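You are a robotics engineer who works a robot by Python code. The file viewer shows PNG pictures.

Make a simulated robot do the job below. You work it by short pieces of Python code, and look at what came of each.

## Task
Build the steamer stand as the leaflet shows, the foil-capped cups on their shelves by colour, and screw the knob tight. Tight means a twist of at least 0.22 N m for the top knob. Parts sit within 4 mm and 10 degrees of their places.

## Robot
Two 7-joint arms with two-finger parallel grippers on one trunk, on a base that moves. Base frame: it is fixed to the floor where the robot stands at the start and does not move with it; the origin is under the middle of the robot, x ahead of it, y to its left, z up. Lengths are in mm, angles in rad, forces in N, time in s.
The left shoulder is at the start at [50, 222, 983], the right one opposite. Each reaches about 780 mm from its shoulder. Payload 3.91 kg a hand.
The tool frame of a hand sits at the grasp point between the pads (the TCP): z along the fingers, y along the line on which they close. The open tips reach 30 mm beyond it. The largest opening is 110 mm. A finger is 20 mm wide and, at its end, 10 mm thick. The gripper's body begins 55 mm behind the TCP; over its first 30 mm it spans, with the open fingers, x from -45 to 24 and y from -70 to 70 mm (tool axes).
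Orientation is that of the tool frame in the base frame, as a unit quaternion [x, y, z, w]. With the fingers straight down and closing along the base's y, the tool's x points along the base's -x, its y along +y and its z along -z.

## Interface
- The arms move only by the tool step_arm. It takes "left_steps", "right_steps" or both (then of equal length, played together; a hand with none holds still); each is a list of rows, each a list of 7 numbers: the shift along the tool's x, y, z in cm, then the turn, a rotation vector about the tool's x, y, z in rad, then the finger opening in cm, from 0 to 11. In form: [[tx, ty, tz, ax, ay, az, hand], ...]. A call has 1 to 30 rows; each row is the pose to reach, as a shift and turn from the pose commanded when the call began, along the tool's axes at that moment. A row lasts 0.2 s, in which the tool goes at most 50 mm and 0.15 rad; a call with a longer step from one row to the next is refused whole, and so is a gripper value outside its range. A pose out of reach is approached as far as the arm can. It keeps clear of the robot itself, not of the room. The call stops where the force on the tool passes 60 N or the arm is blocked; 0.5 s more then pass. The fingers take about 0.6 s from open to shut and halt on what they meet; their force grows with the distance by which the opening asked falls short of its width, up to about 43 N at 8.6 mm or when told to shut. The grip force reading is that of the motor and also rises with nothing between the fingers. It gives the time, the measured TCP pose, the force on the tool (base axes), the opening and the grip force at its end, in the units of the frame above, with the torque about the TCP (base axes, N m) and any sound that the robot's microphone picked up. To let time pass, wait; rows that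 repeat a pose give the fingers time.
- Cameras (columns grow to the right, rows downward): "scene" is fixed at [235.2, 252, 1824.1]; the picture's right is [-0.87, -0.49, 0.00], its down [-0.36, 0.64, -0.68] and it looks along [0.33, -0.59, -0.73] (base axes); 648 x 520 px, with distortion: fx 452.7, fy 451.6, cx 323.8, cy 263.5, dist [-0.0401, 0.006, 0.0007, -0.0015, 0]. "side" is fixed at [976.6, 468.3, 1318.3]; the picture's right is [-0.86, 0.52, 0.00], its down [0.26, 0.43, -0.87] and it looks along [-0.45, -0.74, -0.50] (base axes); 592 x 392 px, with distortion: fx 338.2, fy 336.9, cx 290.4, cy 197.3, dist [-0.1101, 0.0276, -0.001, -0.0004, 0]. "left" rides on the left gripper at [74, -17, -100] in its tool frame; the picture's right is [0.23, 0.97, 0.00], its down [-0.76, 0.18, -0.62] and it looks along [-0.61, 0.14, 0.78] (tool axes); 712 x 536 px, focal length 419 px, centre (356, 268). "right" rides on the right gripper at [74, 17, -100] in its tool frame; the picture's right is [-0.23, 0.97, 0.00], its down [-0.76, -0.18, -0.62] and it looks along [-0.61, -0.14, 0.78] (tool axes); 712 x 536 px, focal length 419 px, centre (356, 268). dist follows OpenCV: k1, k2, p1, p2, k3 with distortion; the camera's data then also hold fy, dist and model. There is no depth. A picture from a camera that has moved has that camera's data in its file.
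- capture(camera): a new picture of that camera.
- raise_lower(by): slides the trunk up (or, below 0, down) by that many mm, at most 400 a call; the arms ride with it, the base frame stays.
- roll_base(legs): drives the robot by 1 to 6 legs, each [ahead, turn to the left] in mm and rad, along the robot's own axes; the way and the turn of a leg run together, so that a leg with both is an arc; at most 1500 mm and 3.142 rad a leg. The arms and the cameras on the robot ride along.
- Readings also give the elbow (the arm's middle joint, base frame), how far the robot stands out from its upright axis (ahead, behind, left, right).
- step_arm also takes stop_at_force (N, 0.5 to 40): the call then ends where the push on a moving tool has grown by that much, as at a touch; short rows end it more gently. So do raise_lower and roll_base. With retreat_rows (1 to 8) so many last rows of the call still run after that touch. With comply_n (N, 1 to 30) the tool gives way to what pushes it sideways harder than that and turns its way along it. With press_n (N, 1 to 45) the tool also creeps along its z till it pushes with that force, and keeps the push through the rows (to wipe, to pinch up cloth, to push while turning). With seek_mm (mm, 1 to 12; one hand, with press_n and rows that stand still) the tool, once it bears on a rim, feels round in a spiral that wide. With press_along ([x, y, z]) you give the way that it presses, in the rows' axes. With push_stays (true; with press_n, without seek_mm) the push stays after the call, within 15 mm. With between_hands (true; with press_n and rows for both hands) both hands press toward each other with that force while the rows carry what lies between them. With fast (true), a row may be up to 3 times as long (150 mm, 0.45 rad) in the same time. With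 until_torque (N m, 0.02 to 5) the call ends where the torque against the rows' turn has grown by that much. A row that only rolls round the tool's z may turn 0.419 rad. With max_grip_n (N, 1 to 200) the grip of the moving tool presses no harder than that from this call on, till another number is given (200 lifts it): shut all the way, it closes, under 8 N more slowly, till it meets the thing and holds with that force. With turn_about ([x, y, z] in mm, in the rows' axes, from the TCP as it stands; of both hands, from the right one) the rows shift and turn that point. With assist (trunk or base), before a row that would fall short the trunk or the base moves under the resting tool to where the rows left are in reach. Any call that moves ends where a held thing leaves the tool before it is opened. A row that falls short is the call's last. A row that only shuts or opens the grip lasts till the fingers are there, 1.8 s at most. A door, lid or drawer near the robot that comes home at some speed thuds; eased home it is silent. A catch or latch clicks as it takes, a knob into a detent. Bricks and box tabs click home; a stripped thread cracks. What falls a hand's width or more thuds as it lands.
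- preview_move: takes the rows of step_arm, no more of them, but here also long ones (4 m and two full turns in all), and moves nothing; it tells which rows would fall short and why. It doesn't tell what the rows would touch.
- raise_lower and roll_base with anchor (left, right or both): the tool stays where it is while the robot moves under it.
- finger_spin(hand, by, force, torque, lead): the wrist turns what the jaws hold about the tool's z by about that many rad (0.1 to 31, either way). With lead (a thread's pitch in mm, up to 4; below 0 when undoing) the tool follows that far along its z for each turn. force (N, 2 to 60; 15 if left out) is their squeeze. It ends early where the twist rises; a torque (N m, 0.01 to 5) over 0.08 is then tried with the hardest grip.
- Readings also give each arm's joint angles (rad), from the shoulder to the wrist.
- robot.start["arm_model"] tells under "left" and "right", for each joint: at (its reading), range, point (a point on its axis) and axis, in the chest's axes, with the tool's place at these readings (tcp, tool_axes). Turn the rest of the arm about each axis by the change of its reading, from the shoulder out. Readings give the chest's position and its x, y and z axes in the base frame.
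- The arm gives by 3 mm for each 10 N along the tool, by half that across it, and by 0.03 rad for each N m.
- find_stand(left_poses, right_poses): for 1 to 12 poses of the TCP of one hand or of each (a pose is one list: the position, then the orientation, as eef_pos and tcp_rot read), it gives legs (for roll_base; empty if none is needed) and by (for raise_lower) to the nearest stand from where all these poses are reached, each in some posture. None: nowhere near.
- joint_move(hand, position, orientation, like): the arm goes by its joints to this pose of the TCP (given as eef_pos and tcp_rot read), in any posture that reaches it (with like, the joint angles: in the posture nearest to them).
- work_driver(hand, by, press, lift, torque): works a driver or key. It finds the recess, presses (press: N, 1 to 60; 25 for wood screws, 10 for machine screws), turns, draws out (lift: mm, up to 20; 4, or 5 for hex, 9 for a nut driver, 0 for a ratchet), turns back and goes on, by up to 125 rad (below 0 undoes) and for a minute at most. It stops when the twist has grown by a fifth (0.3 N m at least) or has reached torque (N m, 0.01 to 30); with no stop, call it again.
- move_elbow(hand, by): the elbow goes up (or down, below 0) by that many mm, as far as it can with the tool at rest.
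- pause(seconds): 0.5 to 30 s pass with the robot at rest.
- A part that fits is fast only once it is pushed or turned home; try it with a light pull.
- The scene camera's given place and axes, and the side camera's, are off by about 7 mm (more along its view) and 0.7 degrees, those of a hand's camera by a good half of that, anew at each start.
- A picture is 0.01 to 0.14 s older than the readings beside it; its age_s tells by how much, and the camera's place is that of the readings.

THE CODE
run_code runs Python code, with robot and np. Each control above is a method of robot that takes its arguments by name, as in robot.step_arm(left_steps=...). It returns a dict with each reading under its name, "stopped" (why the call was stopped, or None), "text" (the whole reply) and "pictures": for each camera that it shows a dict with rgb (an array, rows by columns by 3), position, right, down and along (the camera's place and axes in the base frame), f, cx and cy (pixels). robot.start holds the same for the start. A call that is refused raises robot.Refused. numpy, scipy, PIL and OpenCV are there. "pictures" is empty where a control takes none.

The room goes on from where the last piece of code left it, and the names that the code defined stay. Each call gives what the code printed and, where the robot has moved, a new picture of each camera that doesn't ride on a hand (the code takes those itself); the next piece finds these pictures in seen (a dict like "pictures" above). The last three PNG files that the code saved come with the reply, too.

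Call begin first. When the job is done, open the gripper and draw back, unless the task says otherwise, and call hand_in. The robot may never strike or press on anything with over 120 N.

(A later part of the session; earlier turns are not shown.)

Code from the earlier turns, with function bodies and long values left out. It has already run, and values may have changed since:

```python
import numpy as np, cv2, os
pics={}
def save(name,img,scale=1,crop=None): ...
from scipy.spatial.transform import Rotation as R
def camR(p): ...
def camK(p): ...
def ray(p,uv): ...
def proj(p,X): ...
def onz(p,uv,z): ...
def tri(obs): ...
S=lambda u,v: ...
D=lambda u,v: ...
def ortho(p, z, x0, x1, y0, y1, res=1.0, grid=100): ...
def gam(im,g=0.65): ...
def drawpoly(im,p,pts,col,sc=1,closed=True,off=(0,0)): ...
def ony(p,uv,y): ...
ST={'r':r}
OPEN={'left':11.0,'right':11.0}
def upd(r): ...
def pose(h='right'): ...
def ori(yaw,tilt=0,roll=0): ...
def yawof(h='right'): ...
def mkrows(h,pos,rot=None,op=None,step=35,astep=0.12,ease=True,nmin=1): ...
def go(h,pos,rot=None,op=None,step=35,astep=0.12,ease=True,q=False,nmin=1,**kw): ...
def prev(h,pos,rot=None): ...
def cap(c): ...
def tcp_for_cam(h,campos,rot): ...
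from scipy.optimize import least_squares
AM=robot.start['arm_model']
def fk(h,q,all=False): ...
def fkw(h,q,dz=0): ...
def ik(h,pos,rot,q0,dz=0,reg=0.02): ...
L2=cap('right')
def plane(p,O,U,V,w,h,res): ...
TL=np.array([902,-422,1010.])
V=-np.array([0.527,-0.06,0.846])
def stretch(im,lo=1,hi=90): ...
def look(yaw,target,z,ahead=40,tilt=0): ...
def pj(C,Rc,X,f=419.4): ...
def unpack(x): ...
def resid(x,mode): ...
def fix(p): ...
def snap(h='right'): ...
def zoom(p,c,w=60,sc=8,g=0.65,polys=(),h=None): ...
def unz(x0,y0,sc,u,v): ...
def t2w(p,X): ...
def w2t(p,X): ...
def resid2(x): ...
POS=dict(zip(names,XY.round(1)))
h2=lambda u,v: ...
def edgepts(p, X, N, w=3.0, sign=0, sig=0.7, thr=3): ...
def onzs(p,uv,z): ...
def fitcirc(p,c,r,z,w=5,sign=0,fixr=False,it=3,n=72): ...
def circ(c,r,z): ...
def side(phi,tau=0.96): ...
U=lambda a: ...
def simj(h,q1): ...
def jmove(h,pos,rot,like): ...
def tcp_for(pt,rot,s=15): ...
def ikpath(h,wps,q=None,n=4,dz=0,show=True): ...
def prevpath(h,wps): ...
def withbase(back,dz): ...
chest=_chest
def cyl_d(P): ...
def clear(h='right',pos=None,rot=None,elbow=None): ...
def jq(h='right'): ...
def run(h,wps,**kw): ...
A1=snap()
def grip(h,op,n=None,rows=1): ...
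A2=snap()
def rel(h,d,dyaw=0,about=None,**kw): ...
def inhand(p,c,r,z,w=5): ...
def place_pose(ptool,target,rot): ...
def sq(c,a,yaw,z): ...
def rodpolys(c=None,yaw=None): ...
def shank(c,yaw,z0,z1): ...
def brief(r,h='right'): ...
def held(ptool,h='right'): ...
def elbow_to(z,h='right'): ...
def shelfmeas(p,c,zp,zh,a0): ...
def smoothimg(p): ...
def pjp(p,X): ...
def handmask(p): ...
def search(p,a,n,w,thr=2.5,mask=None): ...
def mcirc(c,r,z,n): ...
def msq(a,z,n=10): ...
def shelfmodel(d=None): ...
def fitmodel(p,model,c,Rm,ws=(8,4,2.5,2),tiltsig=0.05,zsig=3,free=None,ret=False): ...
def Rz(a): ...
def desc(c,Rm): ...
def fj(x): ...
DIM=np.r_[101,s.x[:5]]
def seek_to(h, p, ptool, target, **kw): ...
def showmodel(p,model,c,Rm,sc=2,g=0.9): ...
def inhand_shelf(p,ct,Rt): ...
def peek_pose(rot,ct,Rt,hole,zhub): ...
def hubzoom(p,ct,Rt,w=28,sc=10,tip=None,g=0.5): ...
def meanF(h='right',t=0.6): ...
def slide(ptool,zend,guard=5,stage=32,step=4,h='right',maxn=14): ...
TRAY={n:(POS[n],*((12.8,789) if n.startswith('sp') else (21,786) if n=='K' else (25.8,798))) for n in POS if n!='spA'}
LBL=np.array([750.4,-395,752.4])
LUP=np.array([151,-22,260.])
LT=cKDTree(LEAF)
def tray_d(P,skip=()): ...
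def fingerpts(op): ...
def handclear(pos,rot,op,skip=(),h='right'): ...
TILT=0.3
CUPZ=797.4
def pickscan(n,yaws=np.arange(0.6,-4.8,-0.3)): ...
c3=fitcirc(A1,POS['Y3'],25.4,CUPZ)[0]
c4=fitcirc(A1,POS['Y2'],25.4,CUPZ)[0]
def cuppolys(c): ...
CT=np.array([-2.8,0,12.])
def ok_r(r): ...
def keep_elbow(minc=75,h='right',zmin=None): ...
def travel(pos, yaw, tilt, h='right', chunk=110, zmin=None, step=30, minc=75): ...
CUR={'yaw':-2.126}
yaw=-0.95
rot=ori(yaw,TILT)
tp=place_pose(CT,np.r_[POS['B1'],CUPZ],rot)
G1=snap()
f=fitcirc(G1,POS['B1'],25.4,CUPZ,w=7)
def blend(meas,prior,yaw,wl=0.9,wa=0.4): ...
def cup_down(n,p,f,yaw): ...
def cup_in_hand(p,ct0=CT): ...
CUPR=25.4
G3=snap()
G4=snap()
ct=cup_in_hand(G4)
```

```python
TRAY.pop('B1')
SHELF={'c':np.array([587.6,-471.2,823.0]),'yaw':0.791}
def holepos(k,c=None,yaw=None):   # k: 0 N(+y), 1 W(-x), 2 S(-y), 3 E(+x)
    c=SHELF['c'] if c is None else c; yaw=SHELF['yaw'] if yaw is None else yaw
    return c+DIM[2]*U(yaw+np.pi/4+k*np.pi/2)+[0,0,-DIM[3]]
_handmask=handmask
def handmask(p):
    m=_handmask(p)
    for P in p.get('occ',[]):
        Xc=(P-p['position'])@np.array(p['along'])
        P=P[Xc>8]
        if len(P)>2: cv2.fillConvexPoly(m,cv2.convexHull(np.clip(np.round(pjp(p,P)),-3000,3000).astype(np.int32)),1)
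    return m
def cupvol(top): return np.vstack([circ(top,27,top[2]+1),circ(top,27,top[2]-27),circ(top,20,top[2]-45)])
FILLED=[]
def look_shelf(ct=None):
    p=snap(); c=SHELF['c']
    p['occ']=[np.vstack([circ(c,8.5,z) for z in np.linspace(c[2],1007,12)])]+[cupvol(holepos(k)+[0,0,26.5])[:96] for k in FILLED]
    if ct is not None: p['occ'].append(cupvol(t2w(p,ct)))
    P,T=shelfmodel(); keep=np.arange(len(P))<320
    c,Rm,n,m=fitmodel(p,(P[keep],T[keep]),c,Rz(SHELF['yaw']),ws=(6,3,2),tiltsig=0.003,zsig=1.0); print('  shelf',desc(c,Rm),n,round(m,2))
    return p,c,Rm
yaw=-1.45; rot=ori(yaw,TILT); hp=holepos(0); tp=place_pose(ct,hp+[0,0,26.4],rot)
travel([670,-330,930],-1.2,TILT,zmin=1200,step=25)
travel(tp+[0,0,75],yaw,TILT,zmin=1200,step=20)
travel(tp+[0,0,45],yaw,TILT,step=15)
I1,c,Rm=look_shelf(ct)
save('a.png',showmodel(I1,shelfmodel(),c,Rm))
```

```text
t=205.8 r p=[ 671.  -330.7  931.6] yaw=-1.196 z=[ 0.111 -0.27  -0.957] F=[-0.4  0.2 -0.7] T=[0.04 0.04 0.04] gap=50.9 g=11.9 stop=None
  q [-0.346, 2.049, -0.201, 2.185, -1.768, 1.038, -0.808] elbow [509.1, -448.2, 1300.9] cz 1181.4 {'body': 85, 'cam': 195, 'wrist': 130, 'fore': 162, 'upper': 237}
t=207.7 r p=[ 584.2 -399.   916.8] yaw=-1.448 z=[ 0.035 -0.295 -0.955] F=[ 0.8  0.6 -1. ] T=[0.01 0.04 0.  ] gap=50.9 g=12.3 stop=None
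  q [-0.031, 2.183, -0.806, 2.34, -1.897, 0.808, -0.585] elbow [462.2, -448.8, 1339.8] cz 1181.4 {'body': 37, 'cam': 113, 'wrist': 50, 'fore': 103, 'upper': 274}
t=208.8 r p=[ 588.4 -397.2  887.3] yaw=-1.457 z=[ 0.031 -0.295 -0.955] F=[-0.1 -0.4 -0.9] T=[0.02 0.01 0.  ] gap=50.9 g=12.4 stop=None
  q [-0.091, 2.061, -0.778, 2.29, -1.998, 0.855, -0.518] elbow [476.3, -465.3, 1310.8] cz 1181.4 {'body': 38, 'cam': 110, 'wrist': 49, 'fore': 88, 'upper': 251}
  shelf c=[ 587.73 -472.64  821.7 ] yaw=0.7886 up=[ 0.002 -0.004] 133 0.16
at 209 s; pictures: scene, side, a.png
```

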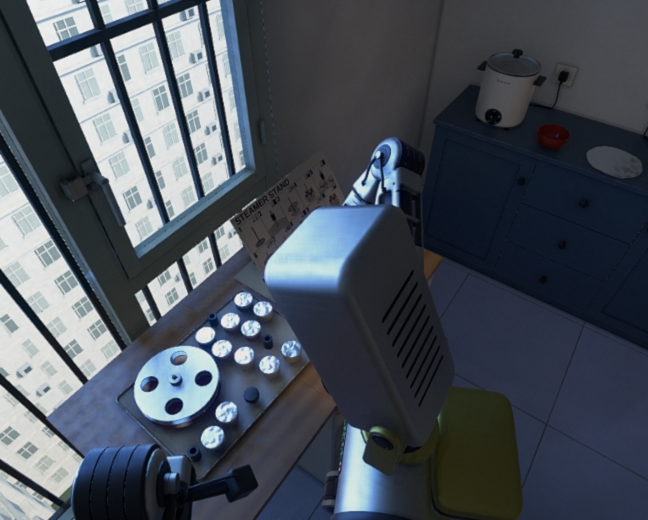

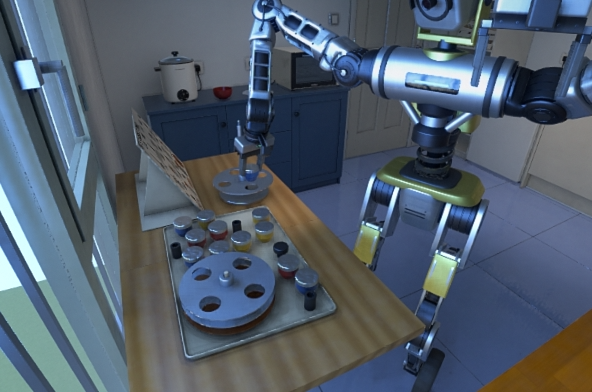

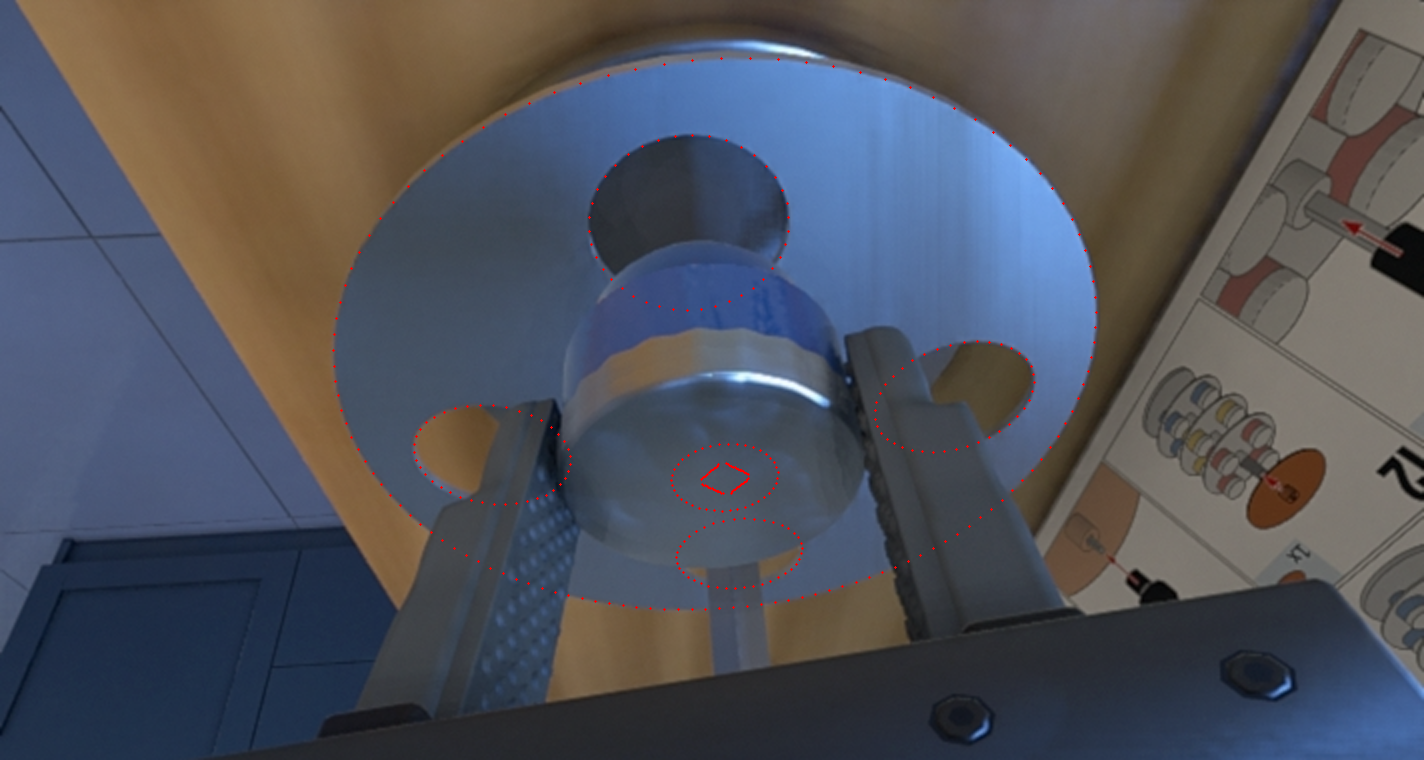

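```python
def cup_place(k,ct,p,c,Rm):
    hp=c+Rm.apply(DIM[2]*U(np.pi/4+k*np.pi/2)+[0,0,-DIM[3]]); d=hp+[0,0,26.4]-t2w(p,ct); print('  to go',d)
    r=rel('right',d+[0,0,22],step=10,q=True); assert ok_r(r),r['text']
    r=rel('right',[0,0,-16],step=3,ease=False,stop_at_force=3,q=True); assert ok_r(r),r['text']
    r=rel('right',[0,0,-11],step=1,ease=False,stop_at_force=2.5,q=True); 
    F,T=meanF(); top=held(ct); print('  seated?',bool(r['stopped']),top.round(1),'above plate',round(top[2]-holepos(k)[2],1),'F',F); jq()
    return r,top
r,top=cup_place(0,ct,I1,c,Rm)
I2,c,Rm=look_shelf(ct); print(t2w(I2,ct)-holepos(0,c))
save('a.png',showmodel(I2,shelfmodel(),c,Rm))
```

```text
to go [ -0.806  -2.126 -46.59 ]
t=214.6 r p=[ 586.8 -400.8  838.4] yaw=-1.457 z=[ 0.032 -0.296 -0.955] F=[-0.3  1.1 -0.3] T=[-0.05  0.   -0.05] gap=50.9 g=11.9 stop=stopped in row 12 (right hand): the force on the tool changed by as much as was asked; the commanded pose now lies on the row's line, as far along as the tool got
   > stopped in row 12 (right hand): the force on the tool changed by as much as was asked; the commanded pose now lies on the row's line, as far along as the tool got
  seated? True [ 587.9 -407.7  827.9] above plate 22.6 F [-0.4  1.   0.8]
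  q [-0.161, 1.876, -0.77, 2.197, -2.152, 0.908, -0.471] elbow [479.3, -482.0, 1255.2] cz 1181.4 {'body': 35, 'cam': 103, 'wrist': 45, 'fore': 63, 'upper': 208}
  shelf c=[ 587.75 -472.19  820.31] yaw=0.7667 up=[0.001 0.016] 55 0.57
[ 0.348 -1.318 25.95 ]
at 215 s; pictures: scene, side, a.png
```

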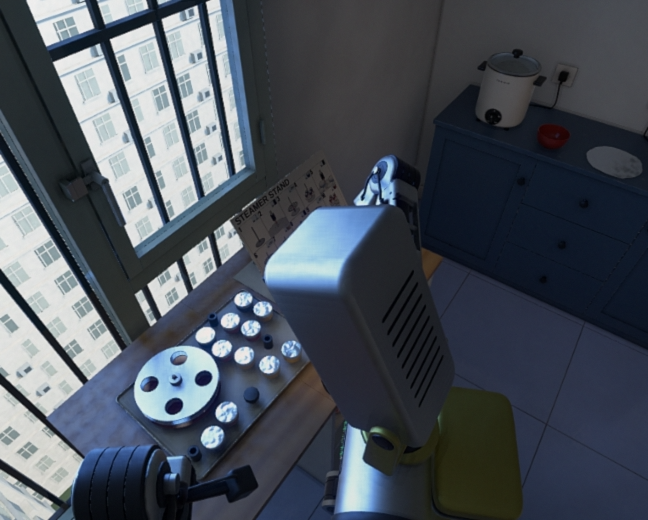

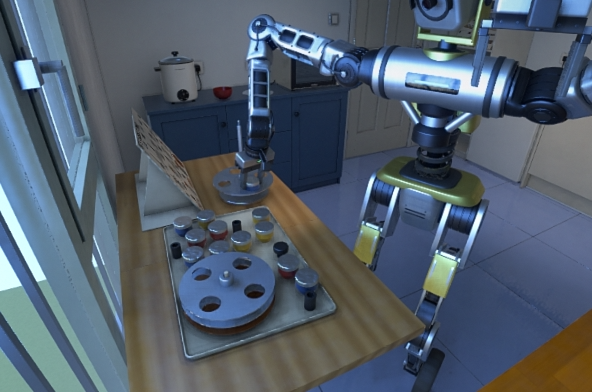

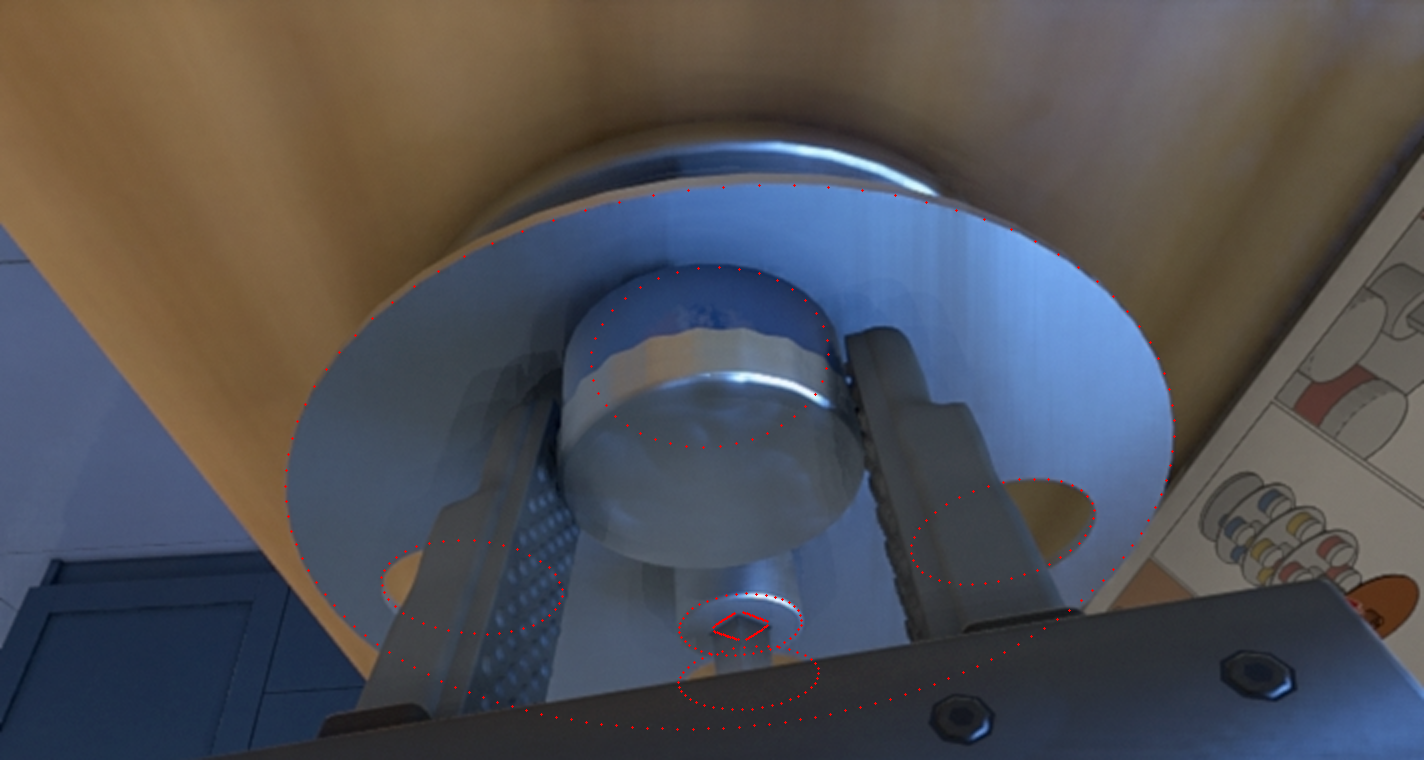

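```python
def cup_release(k):
    rel('right',[0,0,0.6],q=True)
    grip('right',6.4,rows=2); FILLED.append(k)
    r=rel('right',[0,0,28],step=5,ease=False,stop_at_force=4,q=True); assert ok_r(r)
    rel('right',[0,0,40],step=20,q=True)
    P,T=shelfmodel(); p=snap(); c=SHELF['c']
    p['occ']=[np.vstack([circ(c,8.5,z) for z in np.linspace(c[2],1007,12)])]+[cupvol(holepos(k)+[0,0,26.5])[:96] for k in FILLED]
    c,Rm,n,m=fitmodel(p,(P[:320],T[:320]),c,Rz(SHELF['yaw']),ws=(8,4,2),tiltsig=0.03,zsig=1.0); print('  shelf',desc(c,Rm),n,round(m,2))
    return p,c,Rm
I3,c,Rm=cup_release(0)
save('a.png',showmodel(I3,shelfmodel(),c,Rm))
STAND=[(8,755,1007),(101,750,806),(92,760,834)]
def scan2(n,yaws):
    for yaw in yaws:
        rot=ori(yaw,TILT); tp=place_pose(CT,np.r_[POS[n],CUPZ],rot)
        q,e,m=ik('right',tp,rot,[1.0,0.9,-1.5,1.3,-1.8,1.0,np.clip(-2.2-yaw,-2.9,2.9)]); print(n,round(yaw,2),handclear(tp,rot,60,(n,)),round(e),round(m,2),q.round(1),fkw('right',q)[2][3].round())
scan2('B2',[-0.7,-0.8,-2.2,-2.3,-2.4,-2.5]); scan2('B3',[-0.6,-0.7,-0.8,-0.9,-1.0,-4.0,-4.1]);scan2('B4',[-1.3,-1.6,-4.5])
```

```text
t=216.5 r p=[ 588.1 -400.5  841.2] yaw=-1.456 z=[ 0.034 -0.295 -0.955] F=[ 0.4 -0.2 -1. ] T=[0.02 0.01 0.01] gap=63.9 g=0.1 stop=None
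  shelf c=[ 587.91 -471.48  823.42] yaw=0.7827 up=[-0.001  0.045] 147 0.18
B2 -0.7 ((12.1, 'Y4'), 55.5, 12, 108) 0 0.82 [ 1.   1.2 -1.5  1.4 -2.   1.1 -1.7] [ 560. -428. 1114.]
B2 -0.8 ((7.4, 'Y4'), 55.5, 17, 111) 0 0.83 [ 1.1  1.1 -1.5  1.4 -2.   1.1 -1.6] [ 564. -424. 1113.]
B2 -2.2 ((4.5, 'Y4'), 55.5, 40, 150) 0 0.6 [ 1.2  0.9 -1.6  0.8 -1.7  1.4 -0.6] [ 613. -352. 1105.]
B2 -2.3 ((7.7, 'Y4'), 55.5, 35, 155) 0 0.59 [ 1.2  0.8 -1.6  0.8 -1.7  1.4 -0.5] [ 616. -347. 1103.]
B2 -2.4 ((8.9, 'R2'), 55.5, 29, 159) 0 0.57 [ 1.2  0.8 -1.6  0.7 -1.6  1.4 -0.5] [ 617. -342. 1102.]
B2 -2.5 ((6.1, 'R2'), 55.5, 22, 163) 0 0.56 [ 1.2  0.8 -1.6  0.7 -1.6  1.4 -0.4] [ 619. -337. 1100.]
B3 -0.6 ((4.2, 'R2'), 46.5, 146, 215) 0 0.81 [ 1.2  0.8 -1.7  1.3 -2.1  1.2 -1.5] [ 616. -346. 1105.]
B3 -0.7 ((5.3, 'R2'), 46.5, 148, 219) 0 0.82 [ 1.2  0.8 -1.7  1.3 -2.   1.2 -1.4] [ 619. -340. 1105.]
B3 -0.8 ((7.6, 'R2'), 42.8, 151, 222) 0 0.79 [ 1.2  0.8 -1.7  1.3 -2.   1.2 -1.3] [ 622. -334. 1106.]
B3 -0.9 ((8.9, 'R3'), 35.8, 155, 222) 0 0.77 [ 1.2  0.8 -1.7  1.2 -2.   1.2 -1.3] [ 625. -328. 1106.]
B3 -1.0 ((4.4, 'R3'), 30.4, 160, 221) 0 0.75 [ 1.3  0.7 -1.7  1.2 -2.   1.3 -1.2] [ 627. -322. 1106.]
B3 -4.0 ((3.4, 'R2'), 55.5, 121, 217) 0 0.62 [ 1.2  0.7 -1.5  0.7 -1.3  1.4  1.1] [ 628. -304. 1088.]
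B3 -4.1 ((6.0, 'R2'), 55.5, 112, 212) 0 0.68 [ 1.2  0.7 -1.5  0.7 -1.3  1.3  1.2] [ 624. -314. 1088.]
B4 -1.3 ((18.7, 'spD'), 64.5, 412, 357) 0 0.56 [ 1.3  0.3 -1.9  1.5 -1.8  1.4 -0.2] [ 644. -184. 1110.]
B4 -1.6 ((24.4, 'stack'), 57.4, 405, 376) 0 0.55 [ 1.3  0.3 -1.9  1.4 -1.7  1.5  0. ] [ 644. -182. 1108.]
B4 -4.5 ((19.8, 'spD'), 46.5, 316, 275) 0 0.37 [ 0.8  0.6 -1.1  1.7 -2.1  1.3  2.6] [ 579. -315. 1007.]
at 219 s; pictures: scene, side, a.png
```

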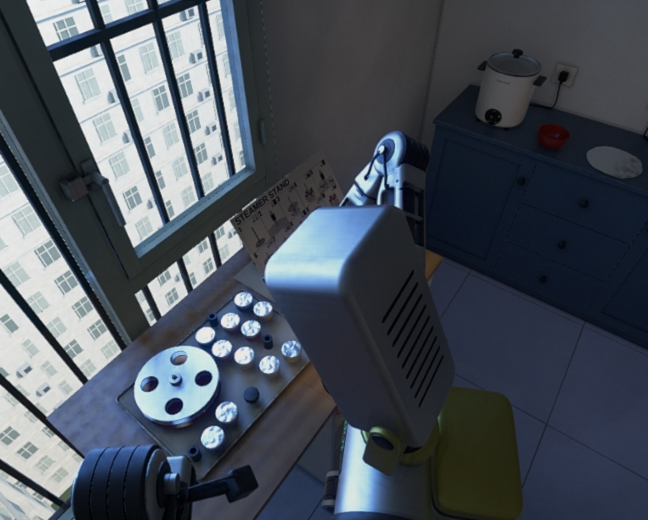

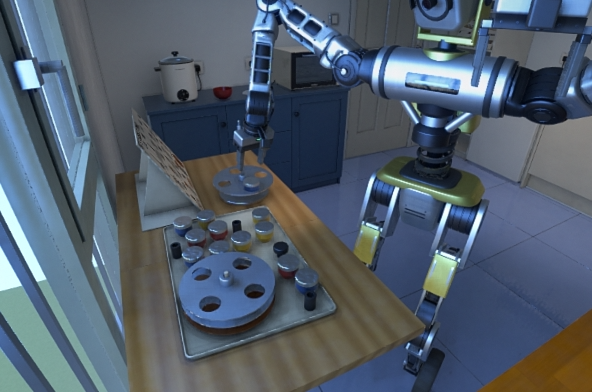

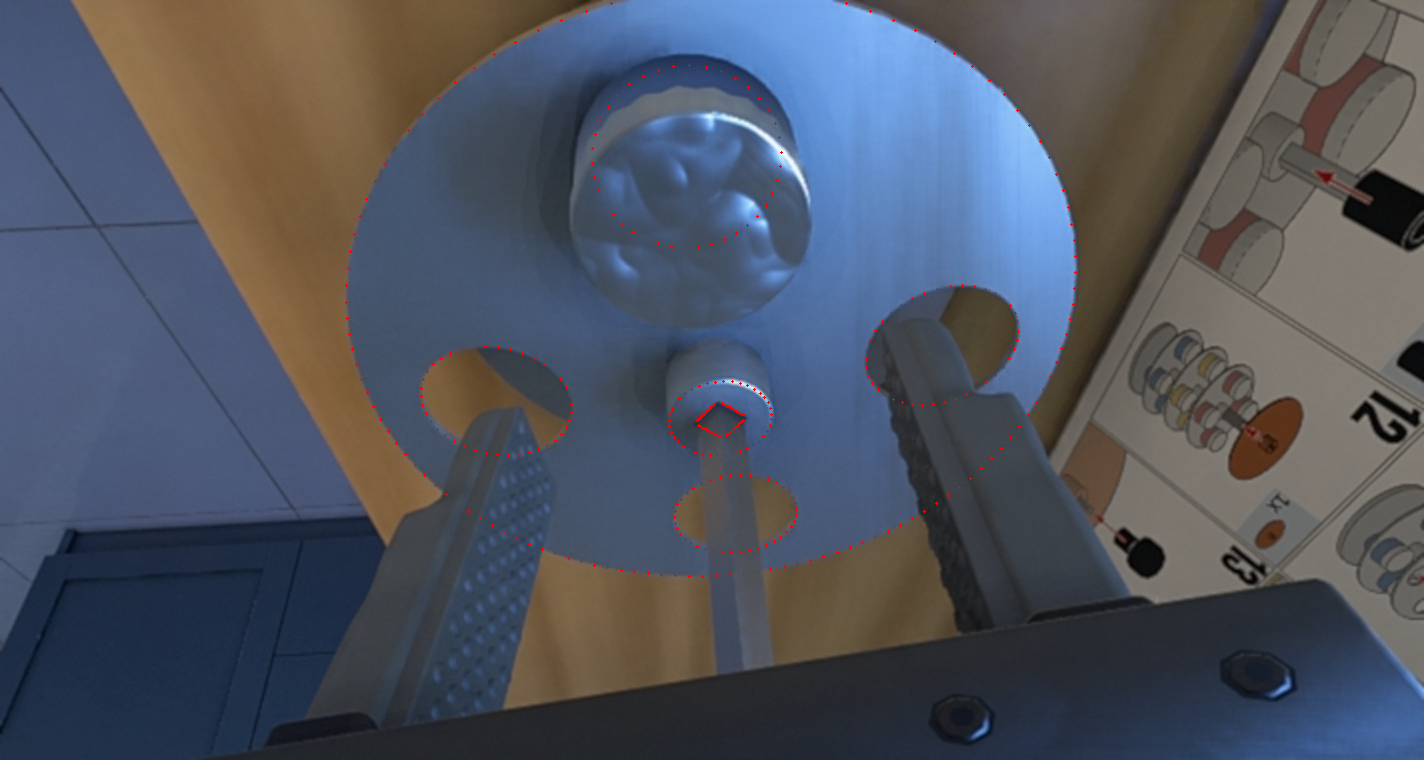

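```python
def ik_elbow(h,pos,rot,q0,ez,w=0.3):
    c,A=chest(); P0=A.T@(np.array(pos)-c); T0=A.T@rot.as_matrix()
    rg=np.array(AM[h]['range']); mid=rg.mean(1); hw=(rg[:,1]-rg[:,0])/2
    def f(q):
        P,T,pts=fk(h,q,True); return np.r_[(P-P0)/10,cv2.Rodrigues(T0.T@T)[0].ravel()*20,0.1*((q-mid)/hw)**5,w*(pts[3][2]+c[2]-ez)/100]
    s=least_squares(f,np.clip(q0,rg[:,0]+1e-3,rg[:,1]-1e-3),bounds=(rg[:,0],rg[:,1]),max_nfev=80)
    return s.x,np.linalg.norm(s.fun[:6])*10,np.min(np.minimum(s.x-rg[:,0],rg[:,1]-s.x))
def jcheck(h,q1):
    q0=np.array(ST['r'][h+'_joint angles']); worst=1e9; zmin=1e9
    for t in np.linspace(0,1,15):
        P,T,pts=fkw(h,q0+(np.array(q1)-q0)*t); rot=R.from_matrix(T)
        hc=handclear(P,rot,OPEN[h]*10,h=h); worst=min(worst,hc[0][0],*hc[1:],*clear(h,P,rot,pts[3]).values()); zmin=min(zmin,P[2])
    return worst,zmin
def to_front(pos,yaw,tilt,ez=1215):
    rot=ori(yaw,tilt); q1,e,m=ik_elbow('right',pos,rot,[1.6,1.0,-1.8,1.6,-1.3,1.3,np.clip(-2.2-yaw,-2.9,2.9)],ez); w,zm=jcheck('right',q1)
    print('to_front',q1,round(e,1),round(m,2),'worst',w,'zmin',round(zm)); assert e<2 and w>55
    r=jmove('right',pos,rot,q1); CUR['yaw']=yaw; assert ok_r(r)
OPEN['right']=6.1
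travel([640,-330,1120],-1.8,TILT)
to_front([770,-290,1120],-2.35,TILT)
```

```text
t=223.8 r p=[ 640.7 -330.1 1121.8] yaw=-1.801 z=[-0.067 -0.29  -0.954] F=[-0.2  0.2 -1. ] T=[0.02 0.01 0.  ] gap=60.9 g=0.0 stop=None
  q [0.155, 2.297, -0.154, 2.105, -1.101, 1.506, -0.644] elbow [428.3, -435.6, 1377.8] cz 1182.5 {'body': 214, 'cam': 284, 'wrist': 238, 'fore': 299, 'upper': 300}
to_front [ 2.114  1.079 -1.951  1.427 -1.381  2.007 -0.136] 0.1 0.0 worst 96 zmin 1032
t=228.0 r p=[ 770.7 -289.2 1120.5] yaw=-2.354 z=[-0.207 -0.214 -0.955] F=[-0.6 -0.3  0.1] T=[ 0.02 -0.01  0.01] gap=60.9 g=0.1 stop=None
  q [2.107, 1.079, -1.936, 1.424, -1.388, 2.019, -0.133] elbow [576.8, -408.9, 1255.6] cz 1181.2 {'body': 286, 'cam': 373, 'wrist': 313, 'fore': 206, 'upper': 195}
at 228 s; pictures: scene, side
```

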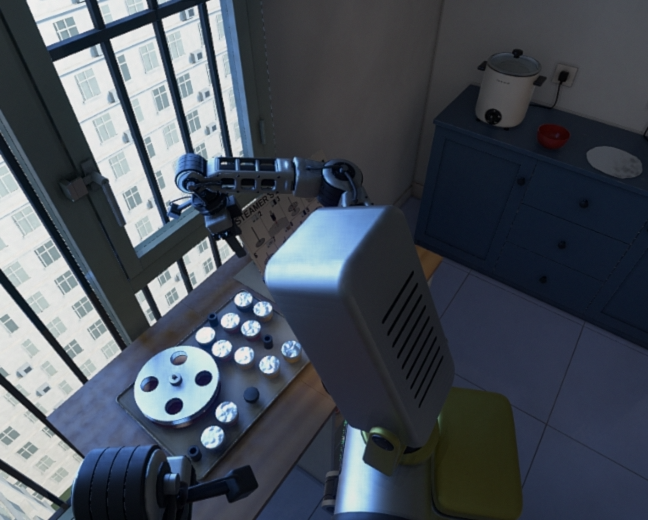

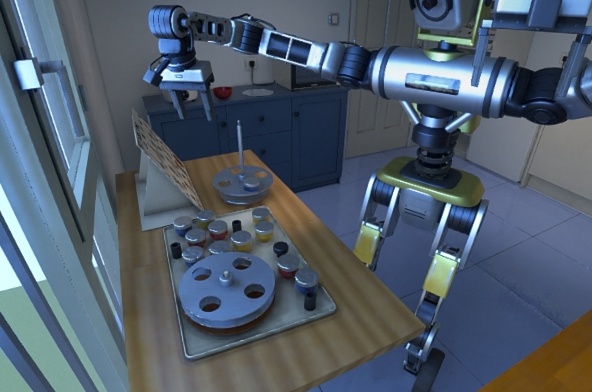

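```python
print('handle',tri([(pics['scene'],(97,180)),(pics['side'],(52,68))]))
def cup_above(n,yaw,zs=(170,55)):
    rot=ori(yaw,TILT); tp=place_pose(CT,np.r_[POS[n],CUPZ],rot)
    print('  clear',[handclear(tp+[0,0,z],rot,61,(n,))[2:] for z in (0,40,80,120,170)])
    for z in zs: travel(tp+[0,0,z],yaw,TILT,minc=60)
    p=snap(); f=fitcirc(p,POS[n],25.4,CUPZ,w=7); print('  seen',f,POS[n]); return p,f
yaw=-2.33
p,f=cup_above('B2',yaw)
save('a.png',zoom(p,(356,180),356,2,h=180,g=0.8,polys=[(circ(f[0],25.4,CUPZ),(255,0,0)),(np.array([LBL,LBL+0.6*LUP]),(0,255,0))]))
```

```text
handle (array([1025.462, -185.221, 1248.771]), [3.8, 3.8])
  clear [(33, 156), (22, 157), (12, 166), (22, 179), (38, 203)]
t=230.9 r p=[ 837.6 -333.9  977.8] yaw=-2.336 z=[-0.202 -0.211 -0.956] F=[ 0.  -0.1  0.6] T=[-0.02 -0.02  0.  ] gap=60.9 g=0.0 stop=None
  q [1.803, 0.979, -2.075, 1.072, -1.426, 1.637, -0.414] elbow [604.9, -381.4, 1212.2] cz 1181.1 {'body': 240, 'cam': 335, 'wrist': 270, 'fore': 173, 'upper': 163}
t=233.3 r p=[ 837.5 -331.8  862.6] yaw=-2.330 z=[-0.203 -0.214 -0.955] F=[-0.2  0.2  0.4] T=[ 0.   -0.01  0.02] gap=60.9 g=0.0 stop=None
  q [1.508, 0.885, -2.07, 0.922, -1.393, 1.386, -0.443] elbow [621.6, -356.0, 1165.2] cz 1188.3 {'body': 181, 'cam': 282, 'wrist': 217, 'fore': 145, 'upper': 135}
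  seen (array([ 834.737, -340.056]), np.float64(25.489833598112494), 47) [ 833.6 -338.4]
at 233 s; pictures: scene, side, a.png
```

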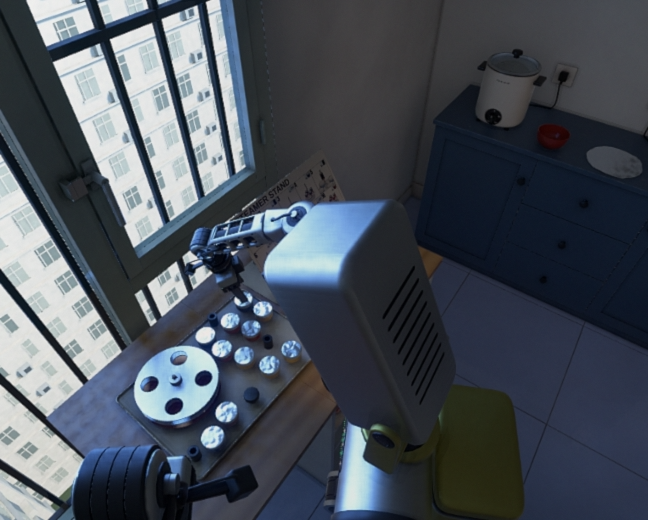

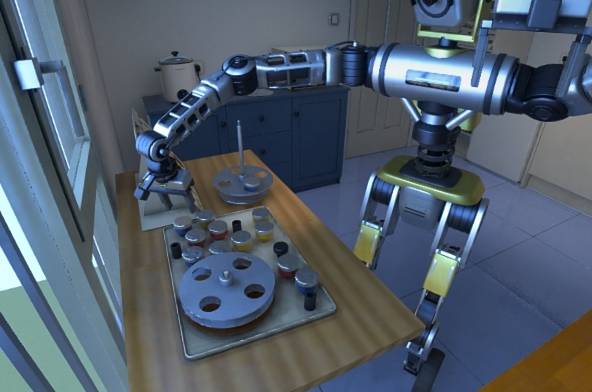

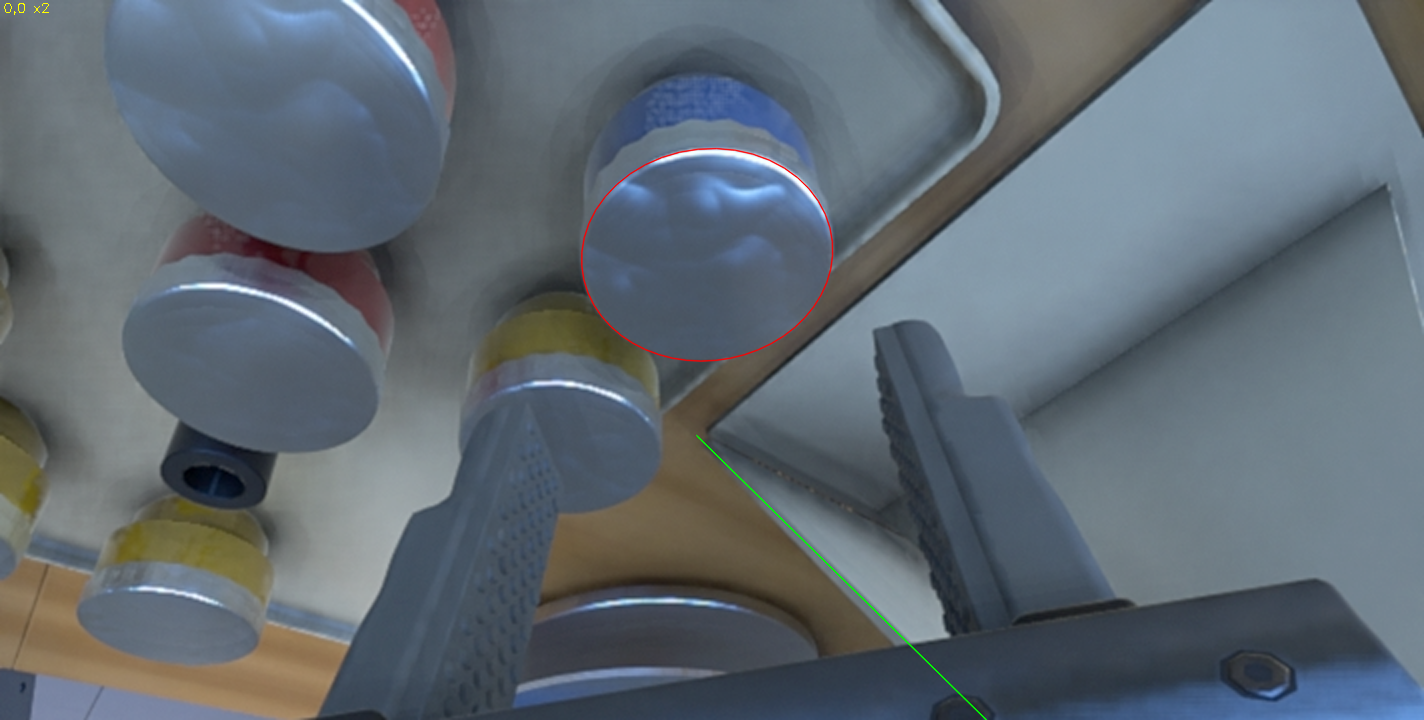

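```python
def cup_pick(n,p,f,yaw,lift=58):
    cup_down(n,p,f,yaw)
    r=grip('right',0,n=14,rows=2); assert 48<r['right_finger_gap']<53
    r=rel('right',[0,0,14],step=3,ease=False,stop_at_force=6,q=True); assert ok_r(r)
    r=rel('right',[0,0,lift-14],step=15,q=True); assert ok_r(r)
    p=snap(); ct=cup_in_hand(p); TRAY.pop(n); print('  F',meanF()[0]); return p,ct
p,ct=cup_pick('B2',p,f,yaw)
travel([790,-290,900],-2.5,TILT,step=20)
save('a.png',zoom(p,(356,180),356,2,h=180,g=0.8,polys=[(circ(t2w(p,ct),25.4,t2w(p,ct)[2]),(255,0,0))]))
def plan_check(wps,ct=None):
    p0,r0=pose(); y0=CUR['yaw']; out=[]
    for pos,yaw in wps:
        pos=np.array(pos,float); w=[1e9]*5
        for t in np.linspace(0,1,8):
            P=p0+(pos-p0)*t; rot=ori(y0+(yaw-y0)*t,TILT); hc=handclear(P,rot,OPEN['right']*10 or 52)
            cv=1e9
            if ct is not None:
                Vv=cupvol(P+rot.apply(ct)); cv=min(cyl_d(Vv).min(),tray_d(Vv)[0],LT.query(Vv)[0].min())
            w=np.minimum(w,[hc[0][0],*hc[1:],cv])
        print('  ',pos.round(),yaw,'finger/tray,body/tray,leaf,stand,cup',np.round(w)); p0,y0=pos,yaw
    seq=[];p0=pose()[0];y0=CUR['yaw']
    for pos,yaw in wps:
        n=max(1,int(np.ceil(abs(yaw-y0)/1.5)))
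        for t in np.linspace(0,1,n+1)[1:]: seq.append((p0+(np.array(pos)-p0)*t,ori(y0+(yaw-y0)*t,TILT)))
        p0,y0=np.array(pos,float),yaw
    prevpath('right',seq)
tpS=place_pose(ct,holepos(2)+[0,0,26.4],ori(-4.4,TILT))
W=[([700,-380,935],-2.7),([685,-480,935],-3.2),([660,-555,935],-3.9),(np.r_[tpS[:2],935],-4.4),(tpS+[0,0,48],-4.4)]
plan_check(W,ct)
```

```text
t=236.6 r p=[ 838.3 -333.4  806.8] yaw=-2.328 z=[-0.2   -0.215 -0.956] F=[-0.4  0.2  0. ] T=[0.04 0.01 0.  ] gap=60.9 g=0.1 stop=None
  q [1.339, 0.782, -2.039, 0.721, -1.349, 1.292, -0.52] elbow [626.0, -329.7, 1126.9] cz 1188.3 {'body': 158, 'cam': 257, 'wrist': 191, 'fore': 134, 'upper': 125}
  cup in tool [-3.958  0.721 11.545] (array([ 833.915, -340.546]), np.float64(25.141329485963116), 51)
t=238.0 r p=[ 838.4 -333.   806.7] yaw=-2.330 z=[-0.203 -0.214 -0.955] F=[-0.4  0.8 -0.8] T=[ 0.06  0.01 -0.03] gap=50.4 g=12.1 stop=None
  held cup [-5.63 -0.45 12.89] 57 0.16
  F [ 0.6  0.7 -0.2]
t=242.7 r p=[ 790.7 -288.5  900.9] yaw=-2.504 z=[-0.237 -0.176 -0.955] F=[ 0.1 -0.2 -1.8] T=[ 0.   -0.02  0.  ] gap=50.4 g=11.9 stop=None
  q [1.63, 1.012, -2.039, 1.29, -1.429, 1.478, -0.044] elbow [603.4, -385.9, 1186.5] cz 1188.3 {'body': 202, 'cam': 288, 'wrist': 230, 'fore': 147, 'upper': 137}
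   [ 700. -380.  935.] -2.7 finger/tray,body/tray,leaf,stand,cup [ 71. 148.  62.  81.  47.]
   [ 685. -480.  935.] -3.2 finger/tray,body/tray,leaf,stand,cup [118. 183.  65.  63.  45.]
   [ 660. -555.  935.] -3.9 finger/tray,body/tray,leaf,stand,cup [150. 192.  67.  60.  45.]
   [ 590. -545.  935.] -4.4 finger/tray,body/tray,leaf,stand,cup [209. 246. 107.  37.  31.]
   [ 590. -545.  890.] -4.4 finger/tray,body/tray,leaf,stand,cup [217. 235. 146.  25.   1.]
8 every row is in reach
at 243 s; pictures: scene, side, a.png
```

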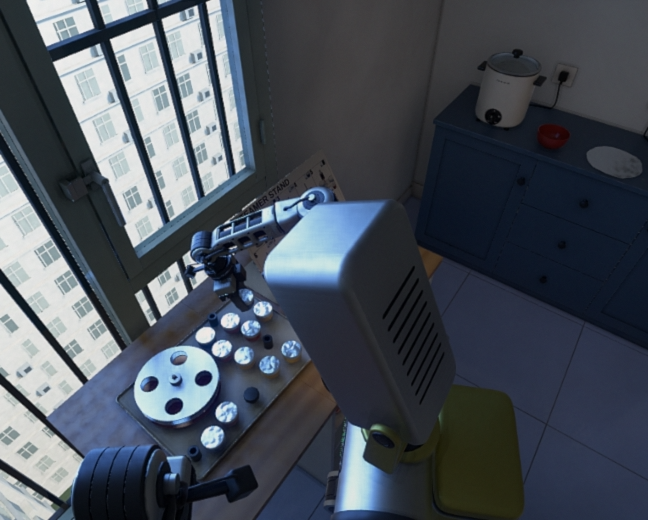

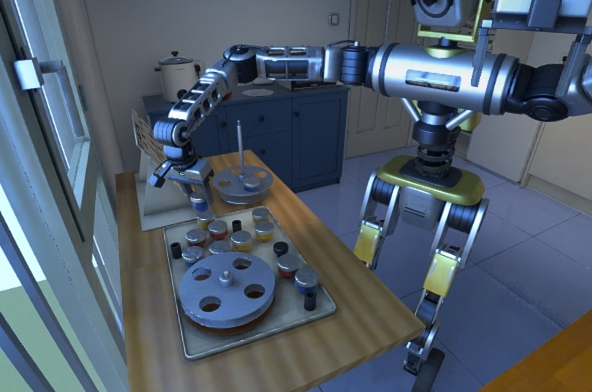

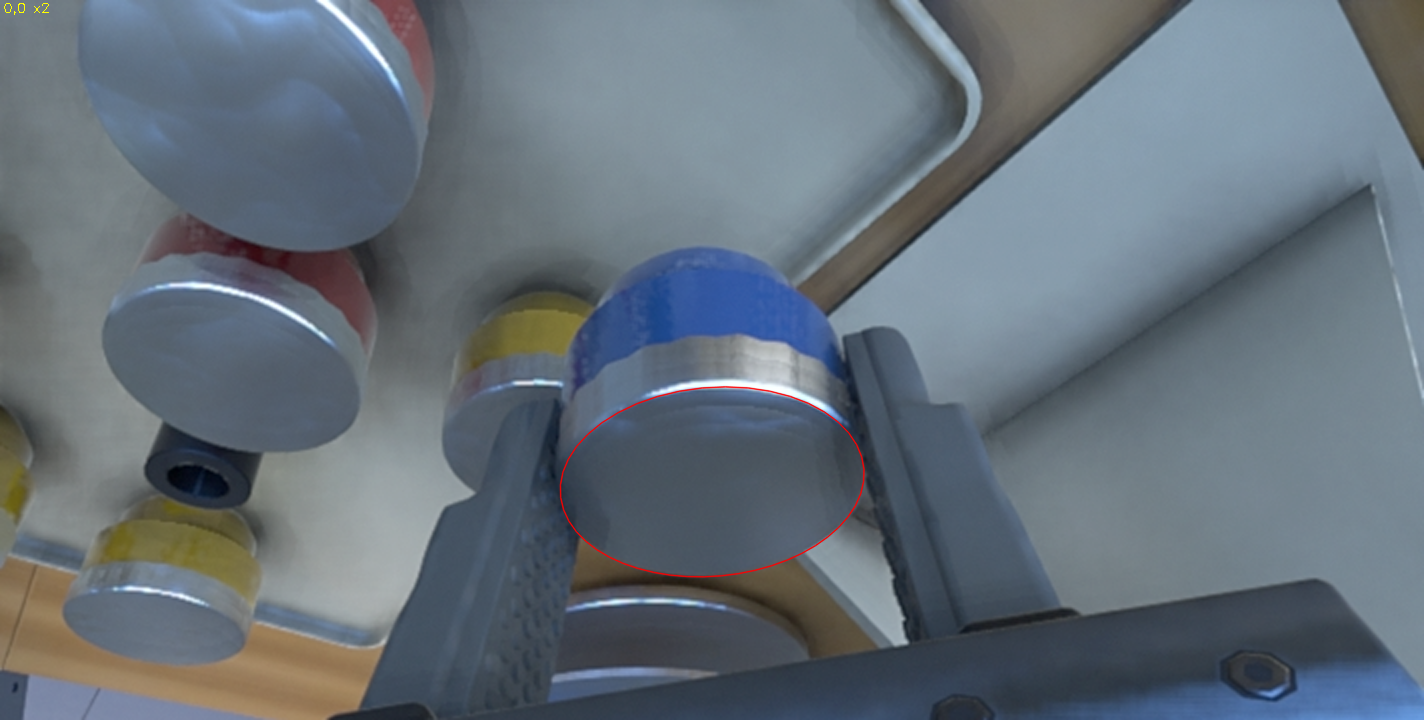

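```python
def look_shelf(ct=None,up=(0,0)):
    p=snap(); c=SHELF['c']
    p['occ']=[np.vstack([circ(c,8.5,z) for z in np.linspace(c[2],1007,12)])]+[cupvol(holepos(k)+[0,0,26.5])[:96] for k in FILLED]
    if ct is not None: p['occ'].append(cupvol(t2w(p,ct)))
    P,T=shelfmodel(); R0=R.from_rotvec([-up[1],up[0],0])*Rz(SHELF['yaw'])
    c,Rm,n,m=fitmodel(p,(P[:320],T[:320]),c,R0,ws=(9,6,3,2),tiltsig=0.02,zsig=1.0); print('  shelf',desc(c,Rm),n,round(m,2))
    return p,c,Rm
for pos,yw in W[:4]: travel(pos,yw,TILT,chunk=70,zmin=1190,step=22)
travel(*W[4],TILT,step=15,minc=55)
p,c,Rm=look_shelf(ct,(0,0.045))
save('a.png',showmodel(p,shelfmodel(),c,Rm))
```

```text
t=245.9 r p=[ 702.6 -379.4  933.8] yaw=-2.702 z=[-0.272 -0.124 -0.954] F=[ 0.3 -0.4 -1.8] T=[ 0.   -0.02  0.01] gap=50.4 g=11.8 stop=None
  q [1.758, 1.473, -2.025, 1.656, -1.543, 1.6, 0.086] elbow [505.8, -479.5, 1192.2] cz 1191.9 {'body': 108, 'cam': 185, 'wrist': 126, 'fore': 109, 'upper': 141}
   elbow up [476.0, -492.9, 1188.0] -> [481.7, -490.3, 1201.7] {'body': 74, 'cam': 153, 'wrist': 92, 'fore': 103, 'upper': 160}
t=252.2 r p=[ 683.2 -482.2  933.7] yaw=3.080 z=[-0.294  0.021 -0.955] F=[ 1.  -0.7 -1. ] T=[-0.01 -0.03  0.  ] gap=50.4 g=12.2 stop=None
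  q [1.705, 1.625, -2.002, 1.398, -1.471, 1.573, 0.173] elbow [462.0, -497.6, 1201.1] cz 1206.4 {'body': 61, 'cam': 141, 'wrist': 78, 'fore': 98, 'upper': 170}
t=254.8 r p=[ 662.9 -554.7  933.6] yaw=2.381 z=[-0.208  0.204 -0.957] F=[-0.2  0.8 -1.1] T=[0.01 0.01 0.  ] gap=50.4 g=12.0 stop=None
  q [1.658, 1.712, -1.972, 1.136, -1.299, 1.539, 0.492] elbow [437.2, -508.3, 1198.4] cz 1206.4 {'body': 77, 'cam': 156, 'wrist': 93, 'fore': 114, 'upper': 183}
   elbow up [387.9, -517.6, 1184.4] -> [388.5, -518.3, 1188.3] {'body': 52, 'cam': 134, 'wrist': 70, 'fore': 113, 'upper': 209}
   elbow up [340.5, -517.6, 1186.3] -> [343.9, -517.4, 1188.0] {'body': 38, 'cam': 124, 'wrist': 59, 'fore': 114, 'upper': 239}
t=259.7 r p=[ 590.9 -546.9  935.8] yaw=1.886 z=[-0.093  0.28  -0.956] F=[-0.1  0.  -0.1] T=[ 0.   -0.01 -0.02] gap=50.4 g=12.5 stop=None
  q [1.681, 2.046, -1.904, 1.456, -1.339, 1.494, 0.988] elbow [343.9, -517.4, 1188.0] cz 1206.5 {'body': 38, 'cam': 124, 'wrist': 59, 'fore': 114, 'upper': 239}
t=261.2 r p=[ 590.  -543.2  890.7] yaw=1.886 z=[-0.093  0.28  -0.956] F=[-0.3  0.4 -0.8] T=[-0.03  0.01  0.03] gap=50.4 g=12.3 stop=None
  q [1.691, 2.002, -2.077, 1.412, -1.297, 1.34, 0.948] elbow [352.7, -518.0, 1184.8] cz 1206.5 {'body': 34, 'cam': 108, 'wrist': 46, 'fore': 85, 'upper': 231}
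  shelf c=[ 588.33 -471.54  821.94] yaw=0.7825 up=[-0.005  0.055] 127 0.15
at 261 s; pictures: scene, side, a.png
```

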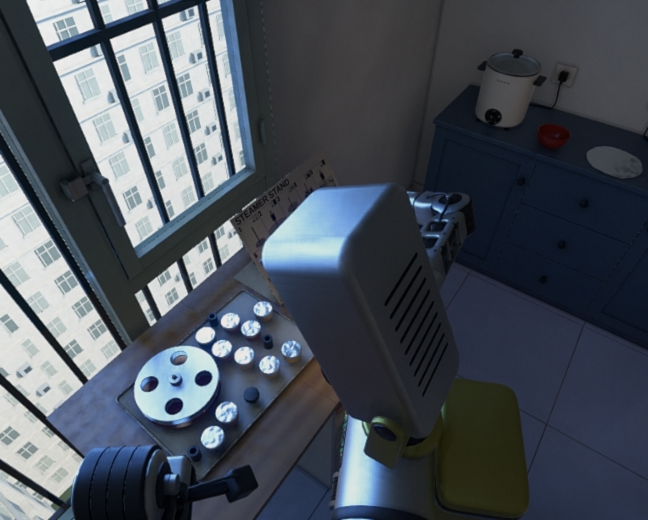

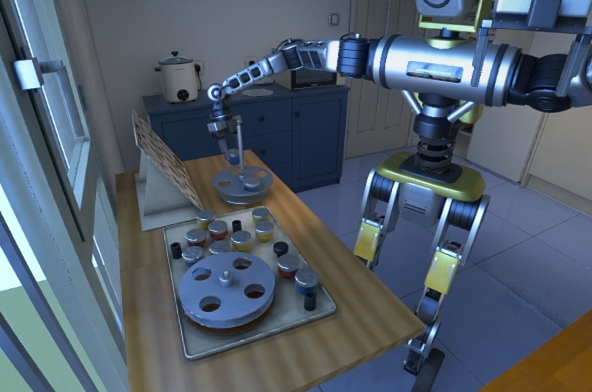

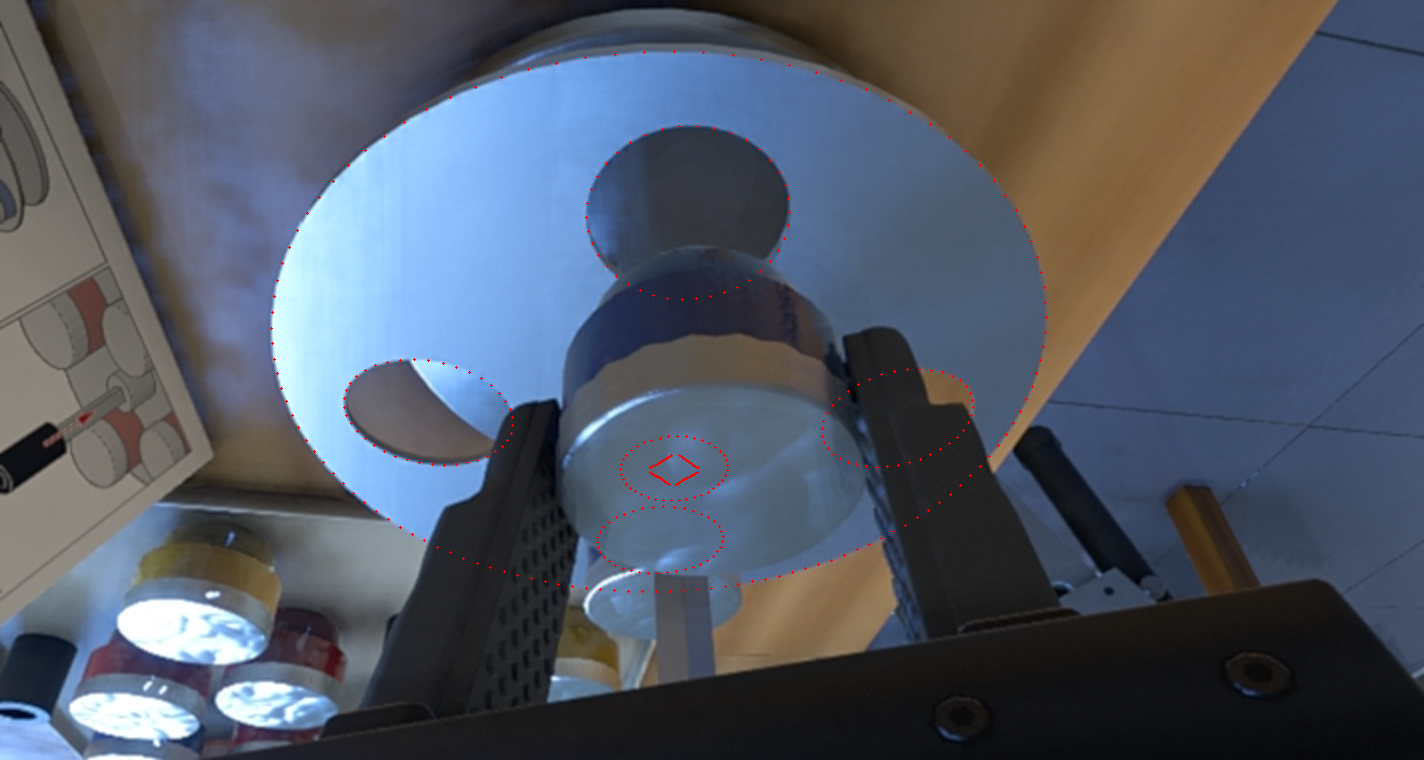

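```python
def cup_place(k,ct,p,c,Rm,dz=0.0):
    hp=c+Rm.apply(DIM[2]*U(np.pi/4+k*np.pi/2)+[0,0,-DIM[3]]); hp[2]=c[2]-DIM[3]; d=hp+[0,0,26.0+dz]-t2w(p,ct); print('  to go',d)
    r=rel('right',d+[0,0,24],step=10,q=True); assert ok_r(r),r['text']
    r=rel('right',[0,0,-17],step=3,ease=False,stop_at_force=3.5,q=True); assert ok_r(r),r['text']
    r=rel('right',[0,0,-7],step=1,ease=False,stop_at_force=3,q=True); 
    F,T=meanF(); top=held(ct); print('  stop?',bool(r['stopped']),top.round(1),'above plate',round(top[2]-holepos(k)[2],1),'F',F); jq()
    return r,top
r,top=cup_place(2,ct,p,c,Rm)
assert top[2]-holepos(2)[2]<30
p,c,Rm=cup_release(2)
save('a.png',showmodel(p,shelfmodel(),c,Rm))
```

```text
to go [  0.571  -3.267 -49.773]
  stop? False [ 587.3 -537.1  831.2] above plate 25.9 F [-0.2 -0.3 -1.7]
  q [1.778, 1.92, -2.332, 1.302, -1.215, 1.19, 0.867] elbow [373.4, -517.4, 1174.8] cz 1207.2 {'body': 37, 'cam': 93, 'wrist': 49, 'fore': 67, 'upper': 211}
t=267.5 r p=[ 589.7 -546.1  841.8] yaw=1.886 z=[-0.094  0.281 -0.955] F=[-0.3  0.6  0.4] T=[0.01 0.   0.  ] gap=64.2 g=0.1 stop=None
  shelf c=[ 587.21 -472.4   822.83] yaw=0.7854 up=[-0.004  0.002] 140 0.16
at 270 s; pictures: scene, side, a.png
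```

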